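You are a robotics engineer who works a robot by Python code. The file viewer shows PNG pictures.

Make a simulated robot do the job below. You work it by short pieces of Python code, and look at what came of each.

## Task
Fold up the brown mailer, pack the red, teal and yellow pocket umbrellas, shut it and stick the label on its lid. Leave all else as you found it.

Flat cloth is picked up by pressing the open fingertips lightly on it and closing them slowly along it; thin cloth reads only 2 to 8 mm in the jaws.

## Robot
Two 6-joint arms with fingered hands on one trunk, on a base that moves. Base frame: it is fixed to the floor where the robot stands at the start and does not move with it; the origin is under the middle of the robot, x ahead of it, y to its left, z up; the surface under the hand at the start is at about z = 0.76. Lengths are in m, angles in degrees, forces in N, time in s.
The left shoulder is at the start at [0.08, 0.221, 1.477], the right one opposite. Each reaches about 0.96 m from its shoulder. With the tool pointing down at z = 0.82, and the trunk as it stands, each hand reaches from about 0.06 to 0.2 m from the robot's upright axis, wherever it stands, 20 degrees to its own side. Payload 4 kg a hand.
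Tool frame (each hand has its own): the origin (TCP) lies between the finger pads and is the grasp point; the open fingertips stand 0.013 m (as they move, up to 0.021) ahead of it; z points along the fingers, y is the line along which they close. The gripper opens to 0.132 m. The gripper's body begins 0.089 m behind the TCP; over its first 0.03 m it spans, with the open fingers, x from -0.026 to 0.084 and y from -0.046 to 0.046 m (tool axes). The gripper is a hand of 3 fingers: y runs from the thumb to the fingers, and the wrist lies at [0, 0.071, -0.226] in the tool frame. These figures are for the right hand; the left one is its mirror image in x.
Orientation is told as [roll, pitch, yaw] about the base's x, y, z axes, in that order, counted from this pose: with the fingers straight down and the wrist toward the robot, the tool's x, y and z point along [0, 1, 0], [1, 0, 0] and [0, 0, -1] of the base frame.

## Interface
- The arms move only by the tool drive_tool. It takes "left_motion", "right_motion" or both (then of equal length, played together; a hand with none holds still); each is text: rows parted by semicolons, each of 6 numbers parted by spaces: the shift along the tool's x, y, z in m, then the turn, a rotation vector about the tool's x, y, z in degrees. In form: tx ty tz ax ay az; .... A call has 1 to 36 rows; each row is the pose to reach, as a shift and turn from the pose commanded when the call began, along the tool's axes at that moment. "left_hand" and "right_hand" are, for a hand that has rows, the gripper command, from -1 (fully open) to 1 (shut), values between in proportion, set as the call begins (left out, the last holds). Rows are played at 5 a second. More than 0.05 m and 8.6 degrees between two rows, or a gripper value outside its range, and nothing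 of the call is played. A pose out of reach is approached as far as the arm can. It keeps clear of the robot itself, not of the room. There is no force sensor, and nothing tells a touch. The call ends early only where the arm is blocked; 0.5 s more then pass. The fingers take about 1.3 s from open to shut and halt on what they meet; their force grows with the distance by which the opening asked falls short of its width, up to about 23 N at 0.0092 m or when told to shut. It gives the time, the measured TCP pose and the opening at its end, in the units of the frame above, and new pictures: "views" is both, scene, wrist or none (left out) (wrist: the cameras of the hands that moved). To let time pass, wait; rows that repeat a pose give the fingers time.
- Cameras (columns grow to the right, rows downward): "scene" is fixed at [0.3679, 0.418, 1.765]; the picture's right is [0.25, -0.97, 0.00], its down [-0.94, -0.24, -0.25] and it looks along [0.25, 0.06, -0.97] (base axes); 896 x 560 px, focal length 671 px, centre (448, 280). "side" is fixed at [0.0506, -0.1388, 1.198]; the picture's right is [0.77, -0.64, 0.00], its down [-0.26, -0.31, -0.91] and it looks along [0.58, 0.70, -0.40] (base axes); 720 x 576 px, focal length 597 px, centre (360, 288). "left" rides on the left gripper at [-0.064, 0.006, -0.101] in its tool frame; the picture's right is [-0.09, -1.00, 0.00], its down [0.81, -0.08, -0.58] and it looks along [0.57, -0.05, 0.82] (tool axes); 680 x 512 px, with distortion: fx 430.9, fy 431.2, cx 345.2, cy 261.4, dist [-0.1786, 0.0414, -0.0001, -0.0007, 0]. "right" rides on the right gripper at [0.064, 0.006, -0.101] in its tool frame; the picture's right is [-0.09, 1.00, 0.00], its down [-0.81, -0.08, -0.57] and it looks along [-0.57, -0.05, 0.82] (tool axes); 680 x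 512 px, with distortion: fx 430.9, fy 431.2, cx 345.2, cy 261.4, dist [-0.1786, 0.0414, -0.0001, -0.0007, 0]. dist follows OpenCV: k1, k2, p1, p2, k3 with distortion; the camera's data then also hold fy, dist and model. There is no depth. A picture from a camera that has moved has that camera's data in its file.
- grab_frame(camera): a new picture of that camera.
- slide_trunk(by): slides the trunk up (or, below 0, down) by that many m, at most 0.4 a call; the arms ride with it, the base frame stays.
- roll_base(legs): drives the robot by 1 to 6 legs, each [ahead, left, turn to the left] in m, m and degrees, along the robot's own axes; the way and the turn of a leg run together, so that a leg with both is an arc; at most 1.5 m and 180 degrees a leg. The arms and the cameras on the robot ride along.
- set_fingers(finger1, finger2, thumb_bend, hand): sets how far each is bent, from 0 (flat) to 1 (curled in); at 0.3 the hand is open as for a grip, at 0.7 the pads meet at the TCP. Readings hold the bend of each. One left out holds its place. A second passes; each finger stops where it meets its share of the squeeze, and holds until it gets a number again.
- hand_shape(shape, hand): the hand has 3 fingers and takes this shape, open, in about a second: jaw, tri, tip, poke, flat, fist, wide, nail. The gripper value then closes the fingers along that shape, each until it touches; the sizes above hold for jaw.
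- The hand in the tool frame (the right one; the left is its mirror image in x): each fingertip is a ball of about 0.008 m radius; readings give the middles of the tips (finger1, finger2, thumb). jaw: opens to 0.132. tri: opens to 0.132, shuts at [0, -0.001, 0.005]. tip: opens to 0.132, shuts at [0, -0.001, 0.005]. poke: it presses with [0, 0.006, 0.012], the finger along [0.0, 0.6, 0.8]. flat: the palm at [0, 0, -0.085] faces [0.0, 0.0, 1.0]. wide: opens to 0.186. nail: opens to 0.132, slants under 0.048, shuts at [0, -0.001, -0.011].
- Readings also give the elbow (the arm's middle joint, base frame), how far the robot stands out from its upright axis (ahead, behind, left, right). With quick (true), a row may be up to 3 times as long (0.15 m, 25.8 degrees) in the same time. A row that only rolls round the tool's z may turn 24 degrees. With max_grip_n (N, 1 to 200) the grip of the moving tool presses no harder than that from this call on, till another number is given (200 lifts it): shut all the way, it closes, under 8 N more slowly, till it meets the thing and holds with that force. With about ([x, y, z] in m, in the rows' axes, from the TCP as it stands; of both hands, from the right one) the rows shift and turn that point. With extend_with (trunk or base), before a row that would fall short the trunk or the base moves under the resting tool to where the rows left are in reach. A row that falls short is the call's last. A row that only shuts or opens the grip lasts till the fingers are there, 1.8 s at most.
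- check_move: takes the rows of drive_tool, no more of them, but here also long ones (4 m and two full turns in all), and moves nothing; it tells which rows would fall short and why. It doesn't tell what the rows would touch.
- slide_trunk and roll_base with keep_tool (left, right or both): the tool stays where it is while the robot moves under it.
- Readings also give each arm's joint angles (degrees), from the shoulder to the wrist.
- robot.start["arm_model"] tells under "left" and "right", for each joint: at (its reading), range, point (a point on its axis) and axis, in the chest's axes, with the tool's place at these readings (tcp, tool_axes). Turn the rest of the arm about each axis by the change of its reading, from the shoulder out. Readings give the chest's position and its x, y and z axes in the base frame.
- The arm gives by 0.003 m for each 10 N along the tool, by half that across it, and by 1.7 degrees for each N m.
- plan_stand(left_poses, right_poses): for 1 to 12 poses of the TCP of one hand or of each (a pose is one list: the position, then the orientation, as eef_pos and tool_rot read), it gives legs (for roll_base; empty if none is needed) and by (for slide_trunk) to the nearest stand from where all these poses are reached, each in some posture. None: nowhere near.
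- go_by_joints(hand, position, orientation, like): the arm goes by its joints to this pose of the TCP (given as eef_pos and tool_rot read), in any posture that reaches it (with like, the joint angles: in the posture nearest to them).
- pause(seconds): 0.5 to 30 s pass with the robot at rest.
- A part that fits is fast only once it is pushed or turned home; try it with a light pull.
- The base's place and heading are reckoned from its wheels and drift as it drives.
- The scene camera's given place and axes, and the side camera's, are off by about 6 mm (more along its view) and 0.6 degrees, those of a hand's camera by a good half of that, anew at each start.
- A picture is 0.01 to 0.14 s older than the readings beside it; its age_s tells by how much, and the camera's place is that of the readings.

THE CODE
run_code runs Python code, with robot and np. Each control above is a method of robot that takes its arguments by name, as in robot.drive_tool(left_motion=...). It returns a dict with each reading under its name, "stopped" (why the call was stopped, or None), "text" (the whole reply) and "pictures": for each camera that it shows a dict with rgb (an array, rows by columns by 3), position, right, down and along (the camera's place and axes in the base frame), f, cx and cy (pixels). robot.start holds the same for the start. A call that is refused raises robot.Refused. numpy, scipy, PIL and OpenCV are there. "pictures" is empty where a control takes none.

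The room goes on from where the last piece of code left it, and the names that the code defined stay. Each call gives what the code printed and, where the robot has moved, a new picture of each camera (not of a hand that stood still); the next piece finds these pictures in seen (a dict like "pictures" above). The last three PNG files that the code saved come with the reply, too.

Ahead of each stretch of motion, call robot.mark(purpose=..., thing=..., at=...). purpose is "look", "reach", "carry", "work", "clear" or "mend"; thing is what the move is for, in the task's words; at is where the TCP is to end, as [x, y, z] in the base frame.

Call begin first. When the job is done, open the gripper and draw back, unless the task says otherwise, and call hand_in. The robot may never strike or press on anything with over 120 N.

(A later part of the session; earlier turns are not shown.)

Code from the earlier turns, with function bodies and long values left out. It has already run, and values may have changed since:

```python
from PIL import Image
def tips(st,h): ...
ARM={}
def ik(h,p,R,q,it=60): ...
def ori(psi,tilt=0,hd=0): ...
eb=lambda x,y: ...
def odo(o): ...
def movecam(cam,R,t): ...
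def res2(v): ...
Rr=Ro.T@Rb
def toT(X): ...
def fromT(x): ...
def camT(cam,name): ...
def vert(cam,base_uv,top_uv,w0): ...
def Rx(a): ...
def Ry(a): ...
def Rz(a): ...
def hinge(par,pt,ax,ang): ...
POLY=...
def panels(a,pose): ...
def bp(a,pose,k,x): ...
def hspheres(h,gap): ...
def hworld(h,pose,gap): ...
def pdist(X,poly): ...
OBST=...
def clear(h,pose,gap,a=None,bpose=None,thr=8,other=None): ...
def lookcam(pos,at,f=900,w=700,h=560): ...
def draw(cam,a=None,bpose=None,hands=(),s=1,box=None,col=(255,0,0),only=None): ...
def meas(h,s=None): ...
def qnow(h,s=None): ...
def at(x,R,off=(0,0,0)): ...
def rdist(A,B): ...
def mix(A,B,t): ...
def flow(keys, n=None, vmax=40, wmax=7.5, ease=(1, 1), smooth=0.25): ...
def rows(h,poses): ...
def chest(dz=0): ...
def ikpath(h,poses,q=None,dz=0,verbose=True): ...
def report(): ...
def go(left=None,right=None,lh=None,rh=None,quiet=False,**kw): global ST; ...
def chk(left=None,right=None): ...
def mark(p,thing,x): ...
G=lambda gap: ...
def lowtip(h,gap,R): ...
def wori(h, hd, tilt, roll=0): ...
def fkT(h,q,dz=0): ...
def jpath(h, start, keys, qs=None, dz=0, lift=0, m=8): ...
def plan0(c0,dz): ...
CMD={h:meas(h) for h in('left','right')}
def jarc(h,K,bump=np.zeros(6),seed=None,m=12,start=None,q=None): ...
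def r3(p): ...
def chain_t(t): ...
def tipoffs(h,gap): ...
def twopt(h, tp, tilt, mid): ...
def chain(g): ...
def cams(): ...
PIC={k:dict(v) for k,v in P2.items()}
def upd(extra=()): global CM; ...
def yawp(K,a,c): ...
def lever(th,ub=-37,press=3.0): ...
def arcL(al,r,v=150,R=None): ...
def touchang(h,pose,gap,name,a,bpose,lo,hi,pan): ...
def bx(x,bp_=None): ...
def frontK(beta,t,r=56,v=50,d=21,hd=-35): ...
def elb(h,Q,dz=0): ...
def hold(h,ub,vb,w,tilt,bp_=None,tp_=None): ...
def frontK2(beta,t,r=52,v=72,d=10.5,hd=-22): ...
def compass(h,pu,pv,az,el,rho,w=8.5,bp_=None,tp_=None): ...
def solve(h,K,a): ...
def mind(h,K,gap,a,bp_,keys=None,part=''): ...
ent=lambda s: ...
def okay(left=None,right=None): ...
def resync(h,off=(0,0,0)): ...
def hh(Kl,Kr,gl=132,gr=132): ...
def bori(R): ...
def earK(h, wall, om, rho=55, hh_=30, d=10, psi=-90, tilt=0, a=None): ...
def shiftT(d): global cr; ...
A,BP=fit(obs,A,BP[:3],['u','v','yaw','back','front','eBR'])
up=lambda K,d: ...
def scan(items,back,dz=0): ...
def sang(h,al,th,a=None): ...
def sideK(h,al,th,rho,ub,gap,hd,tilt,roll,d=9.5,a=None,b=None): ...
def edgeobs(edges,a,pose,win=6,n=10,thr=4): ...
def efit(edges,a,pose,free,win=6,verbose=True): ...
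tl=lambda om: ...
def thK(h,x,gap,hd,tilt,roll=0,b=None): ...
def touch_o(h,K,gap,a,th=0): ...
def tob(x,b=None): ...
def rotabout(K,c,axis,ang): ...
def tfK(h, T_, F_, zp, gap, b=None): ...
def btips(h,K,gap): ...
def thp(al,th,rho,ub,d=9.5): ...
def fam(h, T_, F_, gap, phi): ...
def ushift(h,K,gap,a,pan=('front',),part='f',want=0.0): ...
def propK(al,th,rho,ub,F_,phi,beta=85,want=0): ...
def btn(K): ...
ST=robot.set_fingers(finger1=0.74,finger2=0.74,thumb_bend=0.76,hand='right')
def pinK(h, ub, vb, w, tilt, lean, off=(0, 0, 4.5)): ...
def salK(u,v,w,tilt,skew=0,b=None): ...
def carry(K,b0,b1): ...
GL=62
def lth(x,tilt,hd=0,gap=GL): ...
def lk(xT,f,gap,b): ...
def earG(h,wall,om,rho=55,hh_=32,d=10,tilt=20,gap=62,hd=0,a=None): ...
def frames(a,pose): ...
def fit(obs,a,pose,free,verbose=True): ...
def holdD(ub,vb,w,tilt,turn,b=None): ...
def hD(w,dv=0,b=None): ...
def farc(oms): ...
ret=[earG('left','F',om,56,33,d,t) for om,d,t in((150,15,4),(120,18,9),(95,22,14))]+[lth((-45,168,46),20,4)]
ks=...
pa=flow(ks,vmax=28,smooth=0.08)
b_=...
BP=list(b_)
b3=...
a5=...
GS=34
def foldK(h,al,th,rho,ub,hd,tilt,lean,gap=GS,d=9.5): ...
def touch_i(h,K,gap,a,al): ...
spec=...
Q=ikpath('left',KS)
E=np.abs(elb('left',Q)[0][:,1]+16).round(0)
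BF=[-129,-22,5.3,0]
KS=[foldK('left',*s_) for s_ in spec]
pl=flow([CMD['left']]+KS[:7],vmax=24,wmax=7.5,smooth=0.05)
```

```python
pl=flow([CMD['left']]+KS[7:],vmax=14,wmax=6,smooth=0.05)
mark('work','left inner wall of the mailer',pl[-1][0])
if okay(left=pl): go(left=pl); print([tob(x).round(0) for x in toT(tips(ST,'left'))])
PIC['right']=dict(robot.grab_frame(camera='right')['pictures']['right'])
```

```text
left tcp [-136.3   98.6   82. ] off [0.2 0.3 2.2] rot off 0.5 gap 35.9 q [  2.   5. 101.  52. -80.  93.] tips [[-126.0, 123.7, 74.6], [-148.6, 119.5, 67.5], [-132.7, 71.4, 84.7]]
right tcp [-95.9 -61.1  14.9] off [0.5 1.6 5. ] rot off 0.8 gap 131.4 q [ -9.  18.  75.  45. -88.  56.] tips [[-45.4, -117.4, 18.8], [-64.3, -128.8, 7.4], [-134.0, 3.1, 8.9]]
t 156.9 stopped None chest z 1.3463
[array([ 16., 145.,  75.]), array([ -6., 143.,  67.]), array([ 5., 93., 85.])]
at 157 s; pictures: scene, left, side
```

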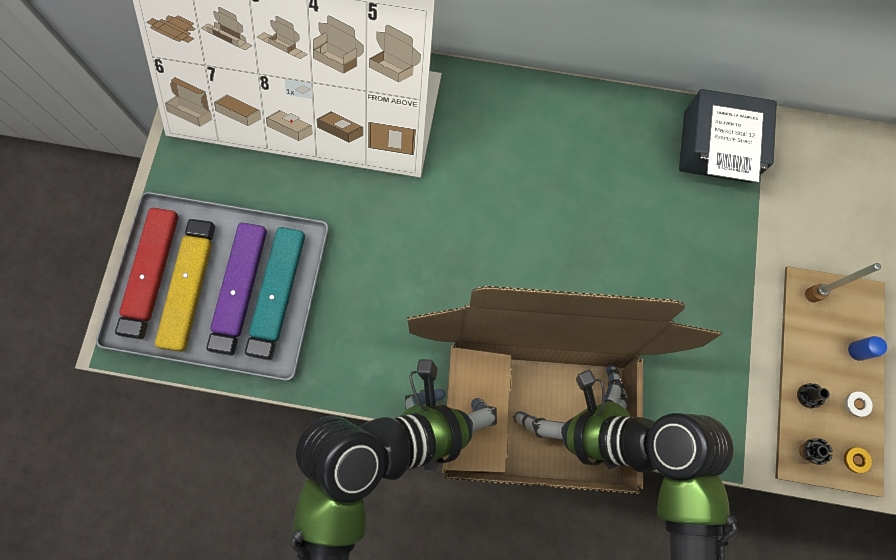

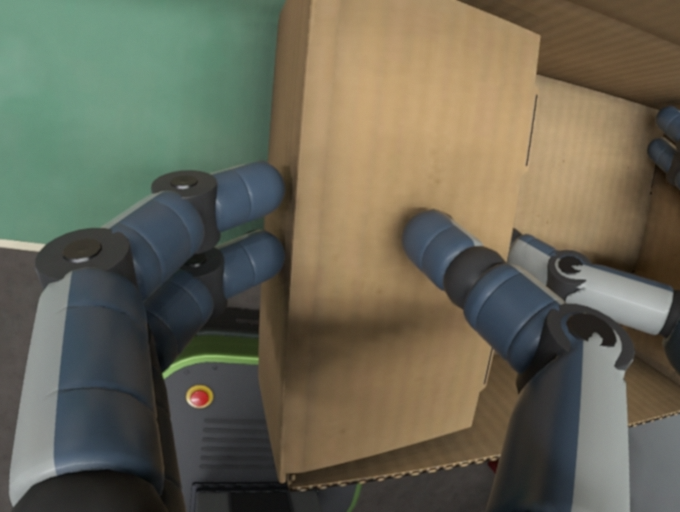

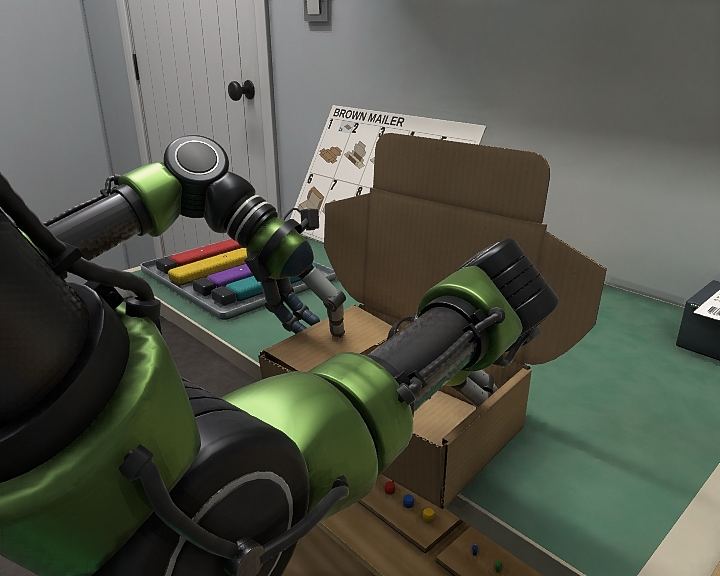

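```python
upd(); A.update(oL=90,rL=50,iL=50)
a3,b3=fit([('left','iL',(-79,293),(471,427)),('left','iL',(79,293),(540,36)),('left','oL',(-86,210),(284,484)),('left','oL',(-86,130.5),(259,372)),('left','front',(-162.7,128),(290,487))],A,BF,['u','v','iL','oL','front'])
BF=[b3[0],b3[1],BF[2],0]; print([tob(x).round(0) for x in toT(tips(ST,'left'))])
fo=(tipoffs('left',GS)[0]+tipoffs('left',GS)[1])/2
KE=[pinK('left',4,v,w,t,l,fo) for v,w,t,l in((142,60,20,-8),(141,48,20,0),(141,37,20,8),(141,27,20,14))]
Q=ikpath('left',KE); E=np.abs(elb('left',Q)[0][:,1]+16).round(0)
for K,e in zip(KE,E): print(btips('left',K,GS),e,touch_i('left',K,GS,A,90),hh(K,CMD['right'],GS,132),clear('left',K,GS,sang('left',90,160),BF,2))
```

```text
{'u': -128.2, 'v': -21.1, 'iL': 49.1, 'oL': 90.6, 'front': 86.9} res [1.4 3.1 2.2 2.9 0.6]
[array([ 16., 144.,  75.]), array([ -7., 142.,  67.]), array([ 4., 93., 85.])]
left 4 rows; end q [-13.   8.  93.  21. -77.  99.] margins [ 94.  72.  48. 119.  36.  73.] min|q6| 77 step 9 err 0.0000 elbow [-548.  184.  220.]
[[15.0, 143.0, 64.0], [-7.0, 141.0, 56.0], [4.0, 92.0, 68.0]] 218.0 127.0 (68, 'th', 'th') eFL/f2tip:2 oL/f2tip:2
[[15.0, 141.0, 52.0], [-7.0, 141.0, 44.0], [4.0, 90.0, 49.0]] 213.0 144.0 (52, 'th', 'th') eFL/f2tip:1 eBL/f1tip:1 oL/f1tip:1 oL/f2tip:1
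[[15.0, 140.0, 41.0], [-7.0, 142.0, 33.0], [4.0, 91.0, 31.0]] 206.0 154.0 (36, 'th', 'th') eFL/f2tip:2 eBL/f1tip:0 oL/f1tip:1 oL/f2tip:2
[[15.0, 140.0, 31.0], [-7.0, 142.0, 23.0], [4.0, 92.0, 15.0]] 200.0 160.0 (26, 'th', 'th') eBL/f1tip:0 eBL/f1:1 oL/f1tip:0 oL/f1:2 iL/thtip:0
at 157 s; pictures: none, as the robot has not moved
```

```python
pl=flow([CMD['left']]+KE,vmax=13,wmax=6,smooth=0.05)
mark('work','left inner wall of the mailer',pl[-1][0])
if okay(left=pl): go(left=pl); print([tob(x).round(0) for x in toT(tips(ST,'left'))])
PIC['right']=dict(robot.grab_frame(camera='right')['pictures']['right']); Image.fromarray(PIC['right']['rgb']).save('a.png')
```

```text
left tcp [-137.1   91.5   25.5] off [-0.5 -2.5  0.3] rot off 0.6 gap 34.1 q [-13.   8.  94.  20. -77. 100.] tips [[-126.9, 118.5, 30.0], [-149.7, 116.6, 23.0], [-133.9, 67.3, 16.2]]
right tcp [-96.2 -61.8  15.4] off [0.2 0.8 5.5] rot off 0.8 gap 131.3 q [ -9.  18.  75.  45. -88.  56.] tips [[-45.8, -118.8, 18.9], [-64.6, -129.6, 7.8], [-134.3, 2.3, 9.6]]
t 159.1 stopped None chest z 1.347
[array([ 14., 139.,  30.]), array([ -9., 139.,  23.]), array([ 3., 88., 16.])]
at 159 s; pictures: scene, left, side, a.png
```

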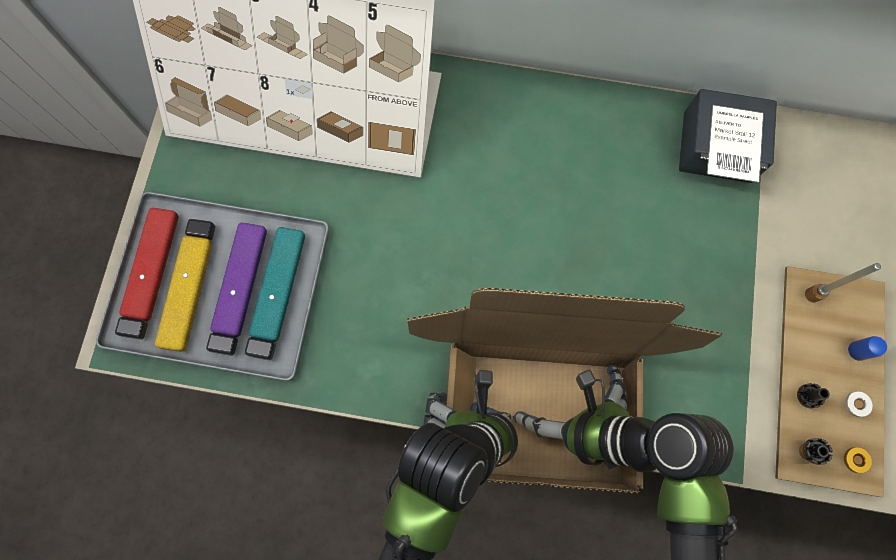

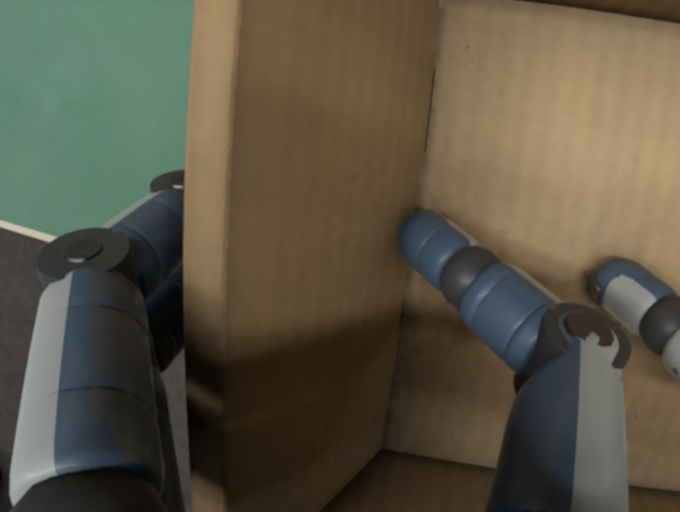

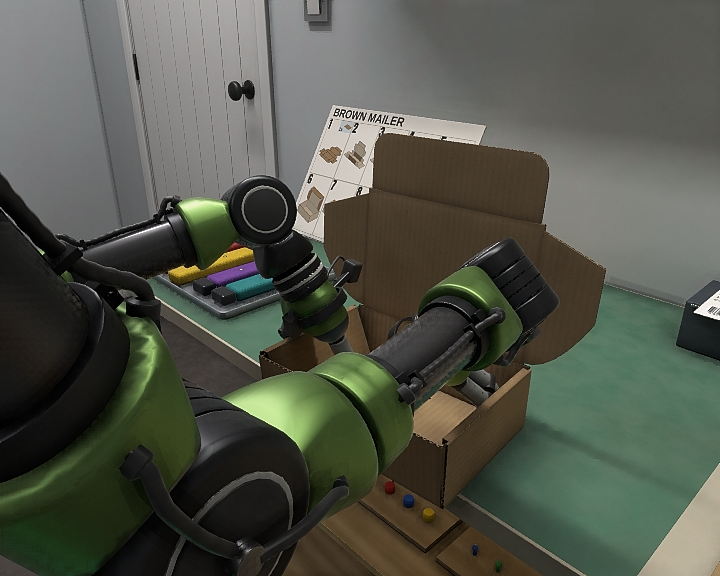

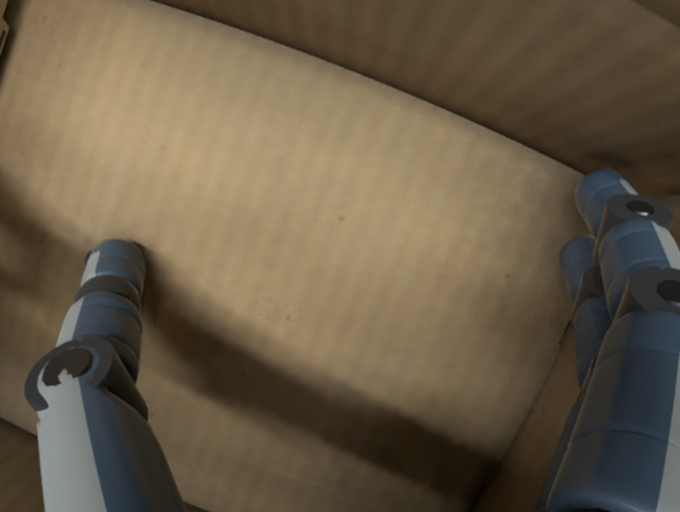

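```python
import inspect
print(A,BP,BF,fo)
upd()
report()
```

```text
{'front': 85.7507478091515, 'back': 83, 'lid': 2.362602368465823, 'tuck': 0, 'eFL': 88, 'eFR': 90, 'eBL': 87.55159987992909, 'eBR': 90, 'oL': 90, 'oR': 90, 'rL': 50, 'rR': 90, 'iL': 50, 'iR': 90, 'wL': 13.044090847354672, 'wR': 0} [-135.1553868839558, -20.46140166983235, 5.318013156060251, 0] [-128.24625731307702, -21.063941091329923, 5.3, 0] [ 0.  25.3  4.8]
left tcp [-137.1   91.5   25.5] off [-0.5 -2.5  0.3] rot off 0.6 gap 34.1 q [-13.   8.  94.  20. -77. 100.] tips [[-126.9, 118.5, 30.0], [-149.7, 116.6, 23.0], [-133.9, 67.3, 16.2]]
right tcp [-96.2 -61.8  15.4] off [0.2 0.8 5.5] rot off 0.8 gap 131.3 q [ -9.  18.  75.  45. -88.  56.] tips [[-45.8, -118.8, 18.9], [-64.6, -129.6, 7.8], [-134.3, 2.3, 9.6]]
t 159.1 stopped None chest z 1.347
at 159 s; pictures: none, as the robot has not moved
```

View /tmp

```text
4.0K	/tmp
```

```python
upd(('scene','side','left','right'))
Image.fromarray(PIC['scene']['rgb']).save('a.png');Image.fromarray(PIC['side']['rgb']).save('b.png');Image.fromarray(PIC['left']['rgb']).save('c.png')
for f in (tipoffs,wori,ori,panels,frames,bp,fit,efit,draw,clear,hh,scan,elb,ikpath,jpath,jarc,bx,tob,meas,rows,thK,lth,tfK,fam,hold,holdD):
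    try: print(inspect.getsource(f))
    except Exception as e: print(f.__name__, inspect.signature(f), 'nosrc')
```

```text
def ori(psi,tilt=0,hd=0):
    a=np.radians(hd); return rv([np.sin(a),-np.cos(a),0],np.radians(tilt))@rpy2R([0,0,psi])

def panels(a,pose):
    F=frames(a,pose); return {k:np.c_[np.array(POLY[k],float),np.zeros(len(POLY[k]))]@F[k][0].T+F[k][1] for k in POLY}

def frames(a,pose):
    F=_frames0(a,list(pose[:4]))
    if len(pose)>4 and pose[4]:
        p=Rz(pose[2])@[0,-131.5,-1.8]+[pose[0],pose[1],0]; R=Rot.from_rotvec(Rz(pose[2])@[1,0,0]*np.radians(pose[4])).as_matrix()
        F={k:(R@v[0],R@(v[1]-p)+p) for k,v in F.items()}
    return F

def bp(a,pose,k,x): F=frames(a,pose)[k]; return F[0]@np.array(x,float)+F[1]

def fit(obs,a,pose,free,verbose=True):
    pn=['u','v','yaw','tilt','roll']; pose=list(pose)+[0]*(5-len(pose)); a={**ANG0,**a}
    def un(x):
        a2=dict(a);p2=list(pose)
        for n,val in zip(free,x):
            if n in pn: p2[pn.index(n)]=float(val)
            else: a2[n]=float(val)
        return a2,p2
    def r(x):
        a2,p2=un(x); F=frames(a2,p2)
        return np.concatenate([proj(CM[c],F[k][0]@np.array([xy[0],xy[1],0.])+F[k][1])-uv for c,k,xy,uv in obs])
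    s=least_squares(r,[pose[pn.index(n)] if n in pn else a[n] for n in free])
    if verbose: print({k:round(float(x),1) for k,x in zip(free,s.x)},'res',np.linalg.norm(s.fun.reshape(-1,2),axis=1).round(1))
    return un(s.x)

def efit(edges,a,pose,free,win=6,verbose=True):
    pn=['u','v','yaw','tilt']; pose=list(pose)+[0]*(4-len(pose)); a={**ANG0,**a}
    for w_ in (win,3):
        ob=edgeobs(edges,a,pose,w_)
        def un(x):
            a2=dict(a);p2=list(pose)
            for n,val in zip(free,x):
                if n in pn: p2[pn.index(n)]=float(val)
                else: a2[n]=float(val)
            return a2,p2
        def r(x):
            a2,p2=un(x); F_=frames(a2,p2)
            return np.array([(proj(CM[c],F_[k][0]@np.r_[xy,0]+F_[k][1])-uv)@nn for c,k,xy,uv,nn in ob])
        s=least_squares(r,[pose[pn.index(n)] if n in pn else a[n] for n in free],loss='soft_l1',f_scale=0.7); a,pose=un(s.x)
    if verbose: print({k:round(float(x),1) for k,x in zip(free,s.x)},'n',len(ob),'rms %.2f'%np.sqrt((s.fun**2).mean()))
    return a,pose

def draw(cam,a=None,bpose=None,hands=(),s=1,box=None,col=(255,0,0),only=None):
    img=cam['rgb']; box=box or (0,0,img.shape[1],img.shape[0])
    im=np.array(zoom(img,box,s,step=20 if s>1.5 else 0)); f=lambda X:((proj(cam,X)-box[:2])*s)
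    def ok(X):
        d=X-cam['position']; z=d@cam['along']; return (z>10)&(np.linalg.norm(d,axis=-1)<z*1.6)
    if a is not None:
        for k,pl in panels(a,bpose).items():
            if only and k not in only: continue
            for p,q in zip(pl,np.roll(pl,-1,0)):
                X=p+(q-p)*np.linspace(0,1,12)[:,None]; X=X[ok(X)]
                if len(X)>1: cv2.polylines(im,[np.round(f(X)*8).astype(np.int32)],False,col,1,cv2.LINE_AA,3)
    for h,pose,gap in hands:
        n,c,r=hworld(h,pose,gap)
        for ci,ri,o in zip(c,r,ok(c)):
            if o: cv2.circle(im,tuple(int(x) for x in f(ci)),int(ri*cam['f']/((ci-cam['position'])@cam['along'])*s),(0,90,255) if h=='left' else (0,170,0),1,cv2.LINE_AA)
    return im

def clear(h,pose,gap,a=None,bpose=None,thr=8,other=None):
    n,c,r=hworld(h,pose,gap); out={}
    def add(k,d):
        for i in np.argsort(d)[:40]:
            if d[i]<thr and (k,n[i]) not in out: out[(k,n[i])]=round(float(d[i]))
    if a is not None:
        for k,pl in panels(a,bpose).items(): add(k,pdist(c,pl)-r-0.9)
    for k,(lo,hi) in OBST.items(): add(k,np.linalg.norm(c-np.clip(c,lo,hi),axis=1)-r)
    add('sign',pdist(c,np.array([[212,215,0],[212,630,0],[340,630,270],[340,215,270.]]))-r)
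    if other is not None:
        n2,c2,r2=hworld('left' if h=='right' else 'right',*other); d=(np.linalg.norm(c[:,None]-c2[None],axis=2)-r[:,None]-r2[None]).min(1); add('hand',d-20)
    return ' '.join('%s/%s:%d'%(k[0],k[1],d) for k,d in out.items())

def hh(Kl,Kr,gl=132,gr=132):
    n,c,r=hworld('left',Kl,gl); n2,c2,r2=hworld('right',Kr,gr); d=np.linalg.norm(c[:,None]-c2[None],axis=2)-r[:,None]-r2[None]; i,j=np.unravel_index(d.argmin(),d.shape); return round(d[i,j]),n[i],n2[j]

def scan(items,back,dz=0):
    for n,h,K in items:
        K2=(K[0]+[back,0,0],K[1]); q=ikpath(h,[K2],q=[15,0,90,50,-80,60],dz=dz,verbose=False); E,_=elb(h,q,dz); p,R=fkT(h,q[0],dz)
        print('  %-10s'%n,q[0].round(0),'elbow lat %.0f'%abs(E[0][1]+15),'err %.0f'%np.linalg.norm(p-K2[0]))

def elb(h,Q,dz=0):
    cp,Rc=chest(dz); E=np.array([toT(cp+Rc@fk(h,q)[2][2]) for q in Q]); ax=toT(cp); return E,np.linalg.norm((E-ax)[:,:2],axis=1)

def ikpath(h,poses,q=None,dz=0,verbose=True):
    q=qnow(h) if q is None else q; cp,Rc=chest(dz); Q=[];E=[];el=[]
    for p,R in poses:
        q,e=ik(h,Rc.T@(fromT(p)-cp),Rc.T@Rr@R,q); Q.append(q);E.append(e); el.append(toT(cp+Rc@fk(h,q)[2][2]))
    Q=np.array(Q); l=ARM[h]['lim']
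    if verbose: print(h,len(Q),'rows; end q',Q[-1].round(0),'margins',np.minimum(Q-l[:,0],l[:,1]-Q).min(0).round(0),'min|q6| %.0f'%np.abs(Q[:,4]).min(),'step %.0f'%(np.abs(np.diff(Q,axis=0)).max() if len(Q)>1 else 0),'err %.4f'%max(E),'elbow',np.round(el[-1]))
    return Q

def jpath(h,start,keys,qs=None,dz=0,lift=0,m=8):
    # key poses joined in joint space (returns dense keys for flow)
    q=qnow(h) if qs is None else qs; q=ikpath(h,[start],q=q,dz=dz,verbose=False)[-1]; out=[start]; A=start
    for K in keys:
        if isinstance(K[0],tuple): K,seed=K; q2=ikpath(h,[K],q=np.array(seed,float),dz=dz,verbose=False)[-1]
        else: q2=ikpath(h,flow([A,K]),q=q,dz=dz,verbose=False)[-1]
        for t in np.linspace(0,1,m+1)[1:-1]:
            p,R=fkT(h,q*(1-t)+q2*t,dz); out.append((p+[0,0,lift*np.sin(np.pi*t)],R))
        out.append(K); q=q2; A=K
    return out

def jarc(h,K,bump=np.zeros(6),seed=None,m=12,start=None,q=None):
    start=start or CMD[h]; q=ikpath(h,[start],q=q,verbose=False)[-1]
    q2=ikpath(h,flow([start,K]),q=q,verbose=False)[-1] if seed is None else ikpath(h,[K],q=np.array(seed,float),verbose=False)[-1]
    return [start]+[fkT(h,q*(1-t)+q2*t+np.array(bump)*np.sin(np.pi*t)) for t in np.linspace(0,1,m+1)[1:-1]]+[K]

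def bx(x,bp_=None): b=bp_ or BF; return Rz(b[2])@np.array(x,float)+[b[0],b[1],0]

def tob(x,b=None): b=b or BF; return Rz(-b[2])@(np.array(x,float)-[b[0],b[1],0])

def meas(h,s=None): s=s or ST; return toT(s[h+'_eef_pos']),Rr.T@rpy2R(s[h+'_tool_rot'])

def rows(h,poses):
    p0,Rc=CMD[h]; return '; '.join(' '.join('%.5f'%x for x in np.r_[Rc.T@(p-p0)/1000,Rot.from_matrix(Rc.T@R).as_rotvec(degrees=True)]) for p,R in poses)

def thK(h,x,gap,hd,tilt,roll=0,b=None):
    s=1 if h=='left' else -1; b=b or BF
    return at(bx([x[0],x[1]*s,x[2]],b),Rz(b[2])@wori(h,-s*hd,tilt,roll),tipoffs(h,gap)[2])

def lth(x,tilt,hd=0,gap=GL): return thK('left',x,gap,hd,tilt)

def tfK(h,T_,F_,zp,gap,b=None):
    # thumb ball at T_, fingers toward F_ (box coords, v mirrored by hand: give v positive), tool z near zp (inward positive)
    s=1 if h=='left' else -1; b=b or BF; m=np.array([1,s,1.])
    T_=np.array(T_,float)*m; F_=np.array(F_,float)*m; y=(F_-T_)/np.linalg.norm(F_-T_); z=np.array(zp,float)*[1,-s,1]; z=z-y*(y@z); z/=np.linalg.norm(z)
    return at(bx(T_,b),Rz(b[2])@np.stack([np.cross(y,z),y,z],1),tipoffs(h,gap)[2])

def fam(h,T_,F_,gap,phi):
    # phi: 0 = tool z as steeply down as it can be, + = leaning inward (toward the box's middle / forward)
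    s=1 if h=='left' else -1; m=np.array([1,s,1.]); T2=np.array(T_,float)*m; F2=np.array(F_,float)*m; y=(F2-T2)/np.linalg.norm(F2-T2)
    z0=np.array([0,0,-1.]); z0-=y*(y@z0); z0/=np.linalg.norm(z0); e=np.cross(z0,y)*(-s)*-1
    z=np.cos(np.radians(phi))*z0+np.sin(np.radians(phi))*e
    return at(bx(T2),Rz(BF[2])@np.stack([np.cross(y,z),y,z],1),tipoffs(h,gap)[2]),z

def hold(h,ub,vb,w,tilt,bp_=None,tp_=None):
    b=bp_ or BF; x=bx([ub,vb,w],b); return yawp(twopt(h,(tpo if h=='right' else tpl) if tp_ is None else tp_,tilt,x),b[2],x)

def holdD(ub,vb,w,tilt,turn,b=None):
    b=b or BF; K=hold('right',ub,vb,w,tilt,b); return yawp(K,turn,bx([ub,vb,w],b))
at 159 s; pictures: a.png, b.png, c.png
```

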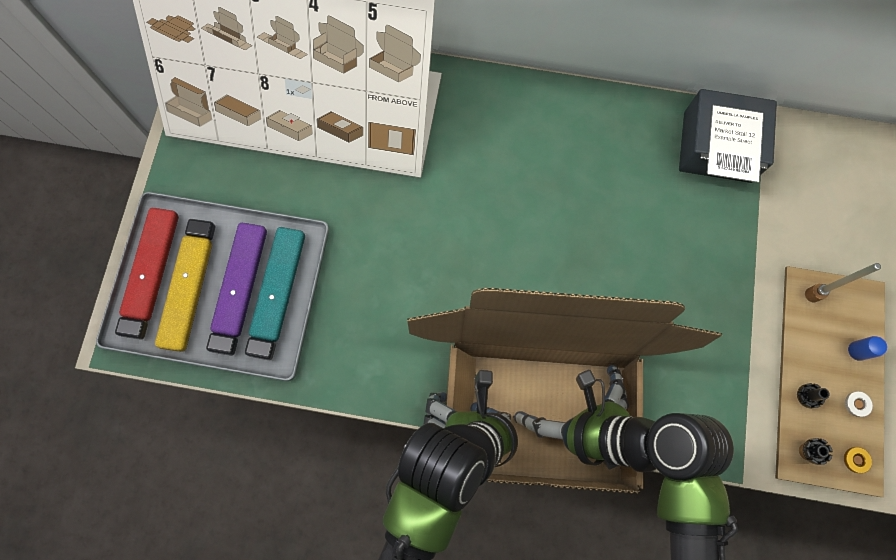

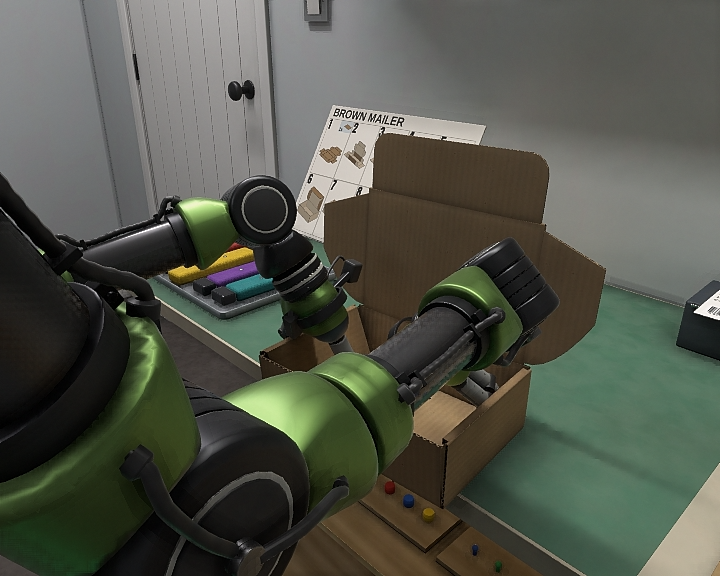

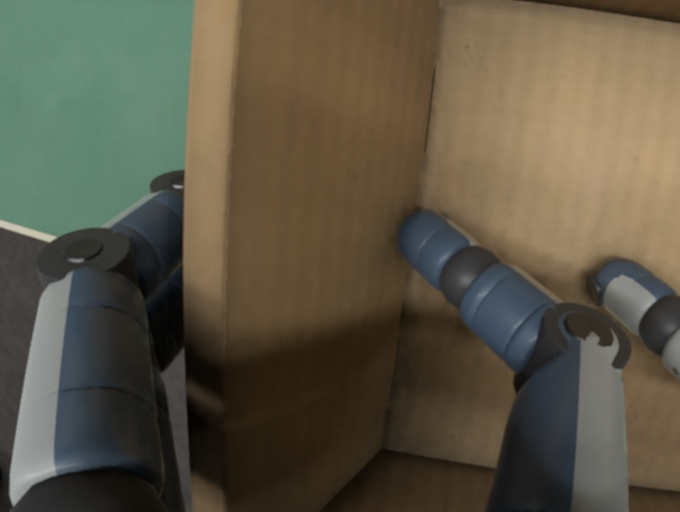

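```python
K1=pinK('left',4,121.5,21.5,20,14); K2=pinK('left',4,122,22,20,9)
print(tob(CMD['left'][0]),tob(K1[0]),tob(K2[0]))
ps=flow([CMD['left'],K1,K2],n=5)
mark('work','left inner wall of the mailer',K2[0])
go(left=ps,lh=1,max_grip_n=200)
tp=toT(tips(ST,'left')); print([tob(t).round(1).tolist() for t in tp], np.linalg.norm(tp[2]-tp[:2].mean(0)))
```

```text
[  2.35830331 115.36032347  25.25591876] [  2.46090936 120.47700501  25.6030088 ] [  2.46090936 121.33849859  26.1765555 ]
left tcp [-136.2  100.9   26.2] off [0.8 0.9 0.1] rot off 0.7 gap 14.9 q [-10.   6.  95.  26. -76.  97.] tips [[-125.0, 114.9, 28.8], [-147.6, 112.6, 20.9], [-135.0, 93.0, 24.6]]
right tcp [-95.2 -62.2  14.4] off [1.2 0.4 4.5] rot off 0.6 gap 130.9 q [ -8.  18.  74.  45. -89.  56.] tips [[-44.8, -117.6, 17.8], [-62.8, -130.4, 6.5], [-132.9, 1.8, 8.0]]
t 160.7 stopped None chest z 1.3472
[[15.8, 135.1, 28.8], [-6.9, 134.9, 20.9], [3.8, 114.2, 24.6]] 20.768786676163803
at 161 s; pictures: scene, left, side
```

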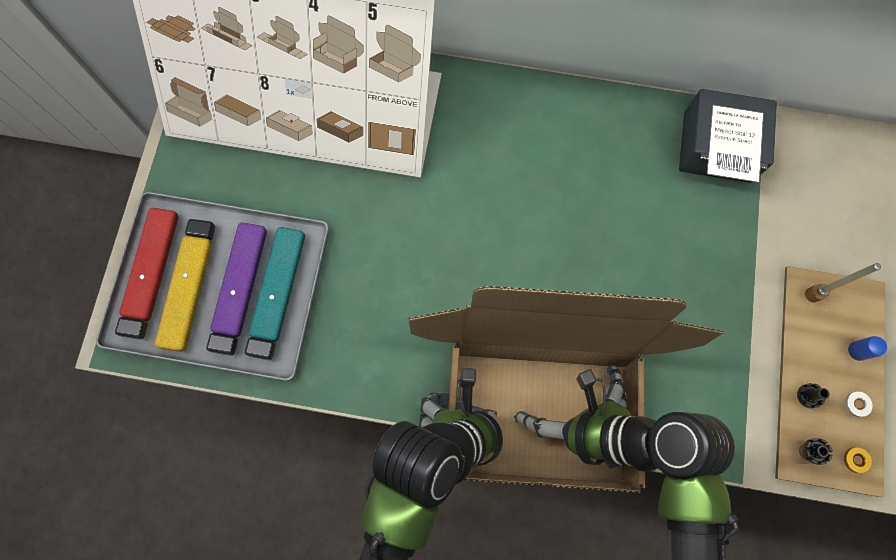

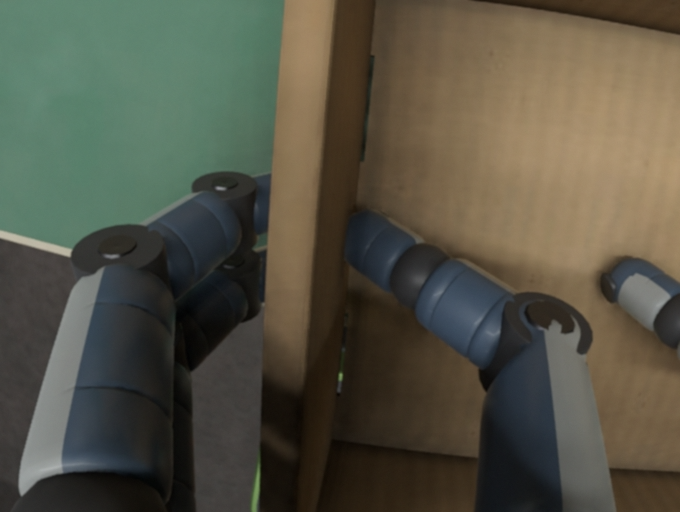

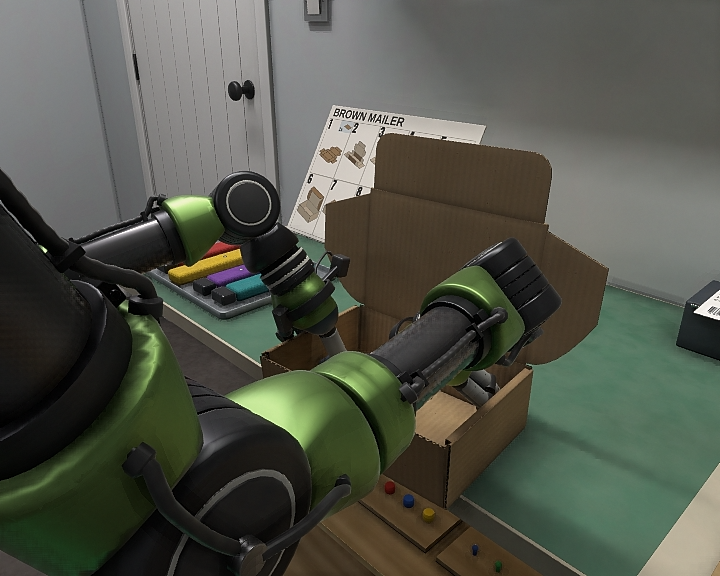

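```python
K=CMD['left']; c=bx([4,135,25]); K3=rotabout(K,c,Rz(BF[2])@[1,0,0],-4); K3=(K3[0]-[0,0,10],K3[1])
print(btips('left',K,4),btips('left',K3,4))
ps=flow([K,K3],n=3)
mark('work','left inner wall of the mailer',K3[0])
go(left=ps)
tp=toT(tips(ST,'left')); print([tob(t).round(1).tolist() for t in tp], np.linalg.norm(tp[2]-tp[:2].mean(0)))
```

```text
[[15.0, 132.0, 27.0], [-7.0, 133.0, 19.0], [4.0, 112.0, 21.0]] [[15.0, 132.0, 18.0], [-7.0, 132.0, 9.0], [4.0, 112.0, 12.0]]
left tcp [-136.3  101.3   25.5] off [0.7 1.2 8.4] rot off 0.9 gap 16.7 q [ -8.   6.  95.  30. -75.  95.] tips [[-125.5, 115.8, 28.0], [-147.6, 113.6, 19.4], [-136.0, 94.6, 25.4]]
right tcp [-95.  -62.5  14.4] off [1.4 0.1 4.5] rot off 0.8 gap 131.5 q [ -8.  19.  74.  45. -89.  55.] tips [[-44.7, -118.0, 17.7], [-62.7, -130.0, 7.7], [-132.4, 1.3, 7.5]]
t 162.0 stopped None chest z 1.347
[[15.4, 136.1, 28.0], [-6.9, 135.9, 19.4], [2.9, 115.9, 25.4]] 20.230484423265832
at 162 s; pictures: scene, left, side
```

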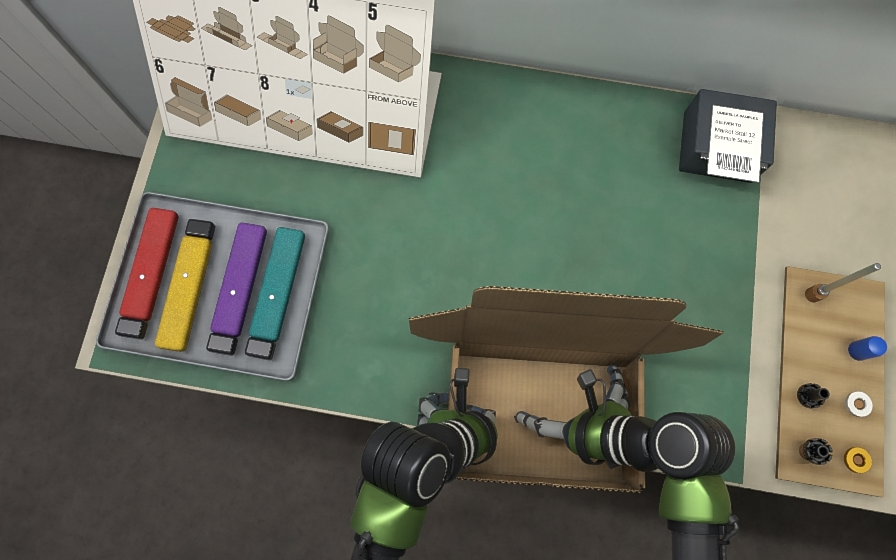

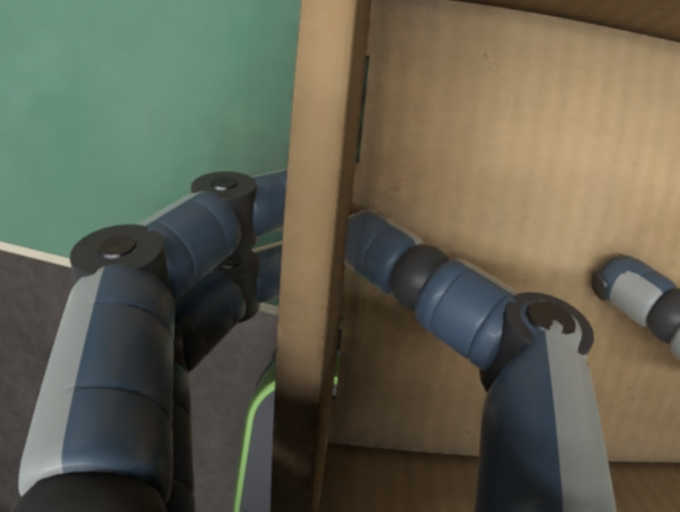

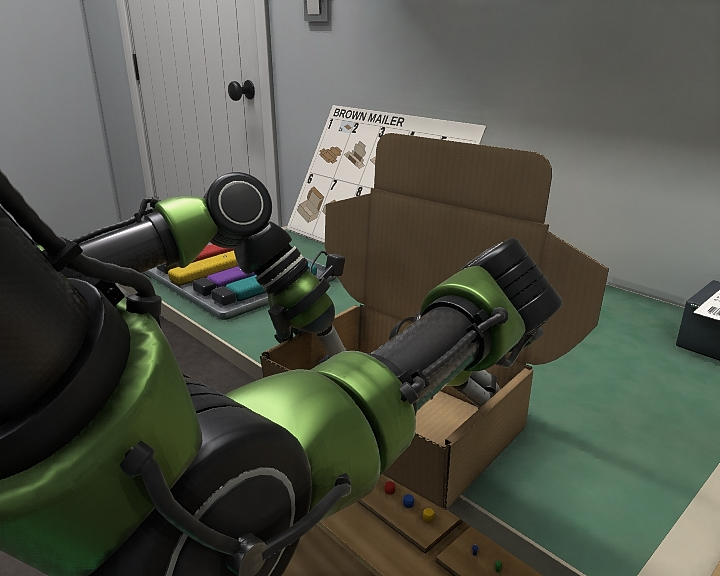

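```python
upd()
print({k:np.round(v,1).tolist() for k,v in POLY.items() if k in('lid','tuck','wL','wR','floor','back','front')})
for h in ('left',):
  for gap in (132,60,42,0):
    n,c,r=hworld(h,(np.zeros(3),np.eye(3)),gap)
    print(gap); 
    if gap==132: 
        for i in range(len(n)): print('  ',n[i],c[i].round(0),round(float(r[i]),1))
    else:
        print('  ',[(n[i],c[i].round(0).tolist(),round(float(r[i]))) for i in range(len(n)) if n[i] in('th','f1','thumb','finger1')][:30])
print([k for k in ST.keys()])
print(ST['text'][-1500:])
print(OBST)
```

```text
{'front': [[-85.0, -128.0], [-162.7, -128.0], [-162.7, 128.0], [-85.0, 128.0]], 'back': [[85.0, -128.0], [163.5, -128.0], [163.5, 128.0], [85.0, 128.0]], 'lid': [[163.5, -120.5], [329.0, -120.5], [329.0, 120.5], [163.5, 120.5]], 'tuck': [[328, -116], [388, -115], [398, -110], [402, -100], [402, 100], [398, 110], [388, 115], [328, 116]], 'wL': [[166.0, 119.5], [168.0, 133.0], [179.0, 151.0], [205.0, 173.0], [236.0, 189.7], [298.5, 189.7], [322.0, 119.5]], 'wR': [[166.0, -119.5], [168.0, -133.0], [179.0, -151.0], [205.0, -173.0], [236.0, -189.7], [298.5, -189.7], [322.0, -119.5]]}
132
   f1 [-12.  30. -89.] 12.0
   f1 [-12.  38. -78.] 12.0
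   f1 [-12.  46. -68.] 12.0
   f1 [-12.  53. -57.] 12.0
   f1 [-12.  61. -47.] 12.0
   f1 [-12.  63. -39.] 11.5
   f1 [-12.  66. -31.] 11.0
   f1 [-12.  69. -24.] 10.5
   f1 [-12.  71. -16.] 10.0
   f1 [-12.  72. -11.] 9.6
   f1 [-12.  73.  -6.] 9.2
   f1 [-12.  74.  -0.] 8.9
   f1tip [-12.  74.   5.] 8.5
   f2 [ 12.  30. -89.] 12.0
   f2 [ 12.  38. -78.] 12.0
   f2 [ 12.  46. -68.] 12.0
   f2 [ 12.  53. -57.] 12.0
   f2 [ 12.  61. -47.] 12.0
   f2 [ 12.  63. -39.] 11.5
   f2 [ 12.  66. -31.] 11.0
   f2 [ 12.  69. -24.] 10.5
   f2 [ 12.  71. -16.] 10.0
   f2 [ 12.  72. -11.] 9.6
   f2 [12. 73. -6.] 9.2
   f2 [12. 74. -0.] 8.9
   f2tip [12. 74.  5.] 8.5
   th [  0. -30. -89.] 12.0
   th [  0. -38. -78.] 12.0
   th [  0. -46. -68.] 12.0
   th [  0. -53. -57.] 12.0
   th [  0. -61. -47.] 12.0
   th [  0. -63. -39.] 11.5
   th [  0. -66. -31.] 11.0
   th [  0. -69. -24.] 10.5
   th [  0. -71. -16.] 10.0
   th [  0. -72. -11.] 9.6
   th [  0. -73.  -6.] 9.2
   th [  0. -74.  -0.] 8.9
   thtip [  0. -74.   5.] 8.5
   body [   0.  -19. -115.] 29.0
   body [   0.    0. -115.] 29.0
   body [   0.   19. -115.] 29.0
   neck [   0.    0. -140.] 36.0
   neck [   0.   16. -159.] 40.0
   neck [   0.   32. -178.] 40.0
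   neck [   0.   48. -198.] 45.0
   wrist [   0.   71. -226.] 58.0
   cam [ -72.    6. -110.] 21.0
   cam [ -45.    6. -120.] 10.0
   box [  48.   12. -140.] 20.0
60
   [('f1', [-12.0, 30.0, -89.0], 12), ('f1', [-12.0, 37.0, -78.0], 12), ('f1', [-12.0, 44.0, -67.0], 12), ('f1', [-12.0, 51.0, -56.0], 12), ('f1', [-12.0, 58.0, -45.0], 12), ('f1', [-12.0, 55.0, -37.0], 12), ('f1', [-12.0, 53.0, -29.0], 11), ('f1', [-12.0, 50.0, -22.0], 10), ('f1', [-12.0, 48.0, -14.0], 10), ('f1', [-12.0, 45.0, -9.0], 10), ('f1', [-12.0, 43.0, -5.0], 9), ('f1', [-12.0, 41.0, 0.0], 9), ('th', [0.0, -30.0, -89.0], 12), ('th', [0.0, -37.0, -78.0], 12), ('th', [0.0, -44.0, -67.0], 12), ('th', [0.0, -51.0, -56.0], 12), ('th', [0.0, -58.0, -45.0], 12), ('th', [0.0, -55.0, -37.0], 12), ('th', [0.0, -53.0, -29.0], 11), ('th', [0.0, -50.0, -22.0], 10), ('th', [0.0, -48.0, -14.0], 10), ('th', [0.0, -45.0, -9.0], 10), ('th', [0.0, -43.0, -5.0], 9), ('th', [0.0, -41.0, 0.0], 9)]
42
   [('f1', [-12.0, 30.0, -89.0], 12), ('f1', [-12.0, 36.0, -77.0], 12), ('f1', [-12.0, 42.0, -66.0], 12), ('f1', [-12.0, 48.0, -54.0], 12), ('f1', [-12.0, 54.0, -43.0], 12), ('f1', [-12.0, 51.0, -35.0], 12), ('f1', [-12.0, 47.0, -28.0], 11), ('f1', [-12.0, 44.0, -20.0], 10), ('f1', [-12.0, 40.0, -13.0], 10), ('f1', [-12.0, 38.0, -9.0], 10), ('f1', [-12.0, 35.0, -4.0], 9), ('f1', [-12.0, 32.0, 0.0], 9), ('th', [0.0, -30.0, -89.0], 12), ('th', [0.0, -36.0, -77.0], 12), ('th', [0.0, -42.0, -66.0], 12), ('th', [0.0, -48.0, -54.0], 12), ('th', [0.0, -54.0, -43.0], 12), ('th', [0.0, -51.0, -35.0], 12), ('th', [0.0, -47.0, -28.0], 11), ('th', [0.0, -44.0, -20.0], 10), ('th', [0.0, -40.0, -13.0], 10), ('th', [0.0, -38.0, -9.0], 10), ('th', [0.0, -35.0, -4.0], 9), ('th', [0.0, -32.0, 0.0], 9)]
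0
   [('f1', [-12.0, 30.0, -89.0], 12), ('f1', [-12.0, 33.0, -76.0], 12), ('f1', [-12.0, 35.0, -63.0], 12), ('f1', [-12.0, 38.0, -51.0], 12), ('f1', [-12.0, 40.0, -38.0], 12), ('f1', [-12.0, 36.0, -31.0], 12), ('f1', [-12.0, 31.0, -25.0], 11), ('f1', [-12.0, 27.0, -18.0], 10), ('f1', [-12.0, 22.0, -11.0], 10), ('f1', [-12.0, 19.0, -7.0], 10), ('f1', [-12.0, 15.0, -3.0], 9), ('f1', [-12.0, 12.0, 1.0], 9), ('th', [0.0, -30.0, -89.0], 12), ('th', [0.0, -33.0, -76.0], 12), ('th', [0.0, -35.0, -63.0], 12), ('th', [0.0, -38.0, -51.0], 12), ('th', [0.0, -40.0, -38.0], 12), ('th', [0.0, -36.0, -31.0], 12), ('th', [0.0, -31.0, -25.0], 11), ('th', [0.0, -27.0, -18.0], 10), ('th', [0.0, -22.0, -11.0], 10), ('th', [0.0, -19.0, -7.0], 10), ('th', [0.0, -15.0, -3.0], 9), ('th', [0.0, -12.0, 1.0], 9)]
['stopped', 'text', 'time', 'left_eef_pos', 'left_tool_rot', 'left_finger_gap', 'left_shape', 'left_bend', 'left_fingertips', 'left_joint angles', 'left_elbow', 'right_eef_pos', 'right_tool_rot', 'right_finger_gap', 'right_shape', 'right_bend', 'right_fingertips', 'right_joint angles', 'right_elbow', "left joints allow a turn about the tool's z of", 'trunk travel left (down, up)', 'robot x, y, heading', 'stands out', 'chest position', 'chest axes', 'pictures']
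time: 162.0
left_eef_pos: [0.4431, 0.4168, 0.7873]
left_tool_rot: [-20.6, -5.3, 100.1]
left_finger_gap: 0.0167
left_shape: jaw
left_bend: [0.68, 0.68, 0.67]
left_fingertips: [[-0.0119, 0.0135, 0.0032], [0.0119, 0.0128, 0.0034], [0.0002, -0.0067, -0.0006]]
left_joint angles: [-7.7, 5.9, 0.0, 94.6, 30.2, -75.1, 95.0]
left_elbow: [0.0122, 0.4793, 0.9773]
right_eef_pos: [0.4962, 0.2564, 0.7762]
right_tool_rot: [26.7, -1.8, -53.8]
right_finger_gap: 0.1315
right_shape: jaw
right_bend: [0.3, 0.3, 0.29]
right_fingertips: [[0.0122, 0.0738, 0.0051], [-0.0116, 0.0741, 0.0043], [-0.0002, -0.0741, 0.0051]]
right_joint angles: [-8.4, 18.6, 0.0, 73.8, 45.1, -88.6, 55.4]
right_elbow: [0.1156, 0.0736, 1.0054]
left joints allow a turn about the tool's z of: [80.0, -60.0]
trunk travel left (down, up): [-0.6, 0.24]
robot x, y, heading: [-0.1293, 0.2606, 3.1]
stands out: [0.689, 0.29, 0.302, 0.302]
chest position: [-0.1294, 0.2608, 1.347]
chest axes: [[0.9984, 0.056, 0.0004], [-0.056, 0.9984, -0.0004], [-0.0004, 0.0004, 1.0]]
{'rod': ([108, -423, -2], [134, -397, 175]), 'gears': ([-160, -560, -2], [135, -375, 55]), 'disp': ([297, -315, -2], [408, -195, 72]), 'label': ([262, -294, 70], [380, -215, 74]), 'tray': ([-146, 338, -2], [106, 640, 25]), 'table': ([-177.5, -1500, -40], [445, 660, -1.8]), 'blue': ([30, -492, 0], [60, -462, 70])}
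at 162 s; pictures: none, as the robot has not moved
```

```python
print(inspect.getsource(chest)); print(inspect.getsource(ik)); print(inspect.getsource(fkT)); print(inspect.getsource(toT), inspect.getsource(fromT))
print(ARM['left']['lim'])
print(toT(ST['chest position']), np.degrees(np.arctan2(Rr[1,0],Rr[0,0])))
def sc2(items,a,l,dz=0):
    out=[]
    for n,h,K,*sd in items:
        K2=(K[0]-[a,l,0],K[1]); best=None
        for seed in (sd or [[15,0,90,50,-80,60],[15,0,90,0,-80,-100],[15,0,90,0,-80,150]]):
            q=ikpath(h,[K2],q=np.array(seed,float),dz=dz,verbose=False); E,_=elb(h,q,dz); p,R=fkT(h,q[0],dz); e=np.linalg.norm(p-K2[0])+rdist(R,K2[1])
            if best is None or e<best[0]-0.5: best=(e,q[0],abs(E[0][1]+16),E[0])
        print('  %-12s'%n,best[1].round(0),'elbow lat %.0f'%best[2],'err %.0f'%best[0],'elbow',(best[3]+[a,l,0]).round(0))
for a,l,dz in ((120,0,0),(120,100,0),(120,100,-0.05),(160,100,-0.05)):
    print(a,l,dz); bu,bv=-130+min(a,120),-20+l
    it=[('red+90','left',(np.array([-20,599,15.]),ori(90,0))),('red-90','left',(np.array([-20,599,15.]),ori(-90,0))),('teal+90','left',(np.array([-17,398,15.]),ori(90,0))),('teal-90','left',(np.array([-17,398,15.]),ori(-90,0))),
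        ('pl0 t10','left',(np.array([bu-10,bv,15.]),ori(0,10))),('pl0 t28','left',(np.array([bu+45,bv,20.]),ori(0,28))),('pl180','left',(np.array([bu,bv,15.]),ori(180,0)))]
    sc2(it,a,l,dz)
```

```text
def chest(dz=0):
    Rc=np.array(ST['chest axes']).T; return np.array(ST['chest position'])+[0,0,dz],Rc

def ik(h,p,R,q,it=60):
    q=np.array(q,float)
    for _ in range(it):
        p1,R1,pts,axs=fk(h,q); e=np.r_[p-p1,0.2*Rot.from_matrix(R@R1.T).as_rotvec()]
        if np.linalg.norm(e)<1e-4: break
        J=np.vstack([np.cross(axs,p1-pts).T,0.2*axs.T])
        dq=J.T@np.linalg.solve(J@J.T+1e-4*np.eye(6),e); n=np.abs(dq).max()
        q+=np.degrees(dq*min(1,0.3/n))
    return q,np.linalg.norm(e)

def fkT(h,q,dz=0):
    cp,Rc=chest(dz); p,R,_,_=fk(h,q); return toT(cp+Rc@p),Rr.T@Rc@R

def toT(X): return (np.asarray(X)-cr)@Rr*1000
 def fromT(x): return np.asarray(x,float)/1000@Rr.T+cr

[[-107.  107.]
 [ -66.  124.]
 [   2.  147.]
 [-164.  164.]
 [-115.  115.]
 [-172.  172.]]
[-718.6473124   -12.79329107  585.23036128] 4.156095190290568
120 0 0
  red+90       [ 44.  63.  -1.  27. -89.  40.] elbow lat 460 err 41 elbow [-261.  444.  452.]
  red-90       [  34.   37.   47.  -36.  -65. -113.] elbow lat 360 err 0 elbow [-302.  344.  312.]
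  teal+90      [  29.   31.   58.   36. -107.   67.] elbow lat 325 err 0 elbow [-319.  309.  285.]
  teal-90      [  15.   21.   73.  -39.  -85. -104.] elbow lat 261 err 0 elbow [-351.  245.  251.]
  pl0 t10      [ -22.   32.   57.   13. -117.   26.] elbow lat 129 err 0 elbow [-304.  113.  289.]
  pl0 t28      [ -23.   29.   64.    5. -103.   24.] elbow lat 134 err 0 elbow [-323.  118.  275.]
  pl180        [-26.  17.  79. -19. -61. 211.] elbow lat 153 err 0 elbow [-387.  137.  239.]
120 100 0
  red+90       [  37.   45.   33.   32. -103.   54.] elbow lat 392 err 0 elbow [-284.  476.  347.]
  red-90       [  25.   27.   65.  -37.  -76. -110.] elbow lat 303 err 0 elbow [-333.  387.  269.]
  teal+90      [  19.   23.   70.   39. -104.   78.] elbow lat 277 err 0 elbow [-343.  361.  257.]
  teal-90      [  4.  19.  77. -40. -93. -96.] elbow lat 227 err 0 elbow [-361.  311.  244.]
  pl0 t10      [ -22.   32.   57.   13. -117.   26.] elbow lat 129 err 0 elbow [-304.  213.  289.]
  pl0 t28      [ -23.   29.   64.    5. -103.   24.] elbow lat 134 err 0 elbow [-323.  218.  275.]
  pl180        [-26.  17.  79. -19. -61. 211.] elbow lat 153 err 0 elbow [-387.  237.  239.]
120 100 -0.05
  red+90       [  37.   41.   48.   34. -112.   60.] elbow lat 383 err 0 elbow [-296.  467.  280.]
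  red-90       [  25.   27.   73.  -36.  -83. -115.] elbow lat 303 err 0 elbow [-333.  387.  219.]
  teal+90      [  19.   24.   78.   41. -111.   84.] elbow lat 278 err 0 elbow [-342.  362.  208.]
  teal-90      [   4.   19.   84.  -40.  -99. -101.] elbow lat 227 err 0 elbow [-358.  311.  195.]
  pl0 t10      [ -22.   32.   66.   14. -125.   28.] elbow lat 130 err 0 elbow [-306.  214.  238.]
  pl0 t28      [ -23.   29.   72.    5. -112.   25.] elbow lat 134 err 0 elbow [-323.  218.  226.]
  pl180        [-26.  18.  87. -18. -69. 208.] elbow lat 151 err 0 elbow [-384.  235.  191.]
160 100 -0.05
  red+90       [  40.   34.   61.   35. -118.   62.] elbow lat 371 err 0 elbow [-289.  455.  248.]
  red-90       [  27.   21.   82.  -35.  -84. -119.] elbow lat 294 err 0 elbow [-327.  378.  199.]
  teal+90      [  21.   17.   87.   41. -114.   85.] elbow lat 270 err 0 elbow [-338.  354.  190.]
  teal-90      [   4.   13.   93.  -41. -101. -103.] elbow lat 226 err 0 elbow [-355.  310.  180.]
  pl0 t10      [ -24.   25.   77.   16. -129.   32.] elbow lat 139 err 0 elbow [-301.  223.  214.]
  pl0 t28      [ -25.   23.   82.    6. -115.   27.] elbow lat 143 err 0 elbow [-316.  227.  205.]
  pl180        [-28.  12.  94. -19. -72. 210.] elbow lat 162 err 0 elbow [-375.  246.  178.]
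at 162 s; pictures: none, as the robot has not moved
```

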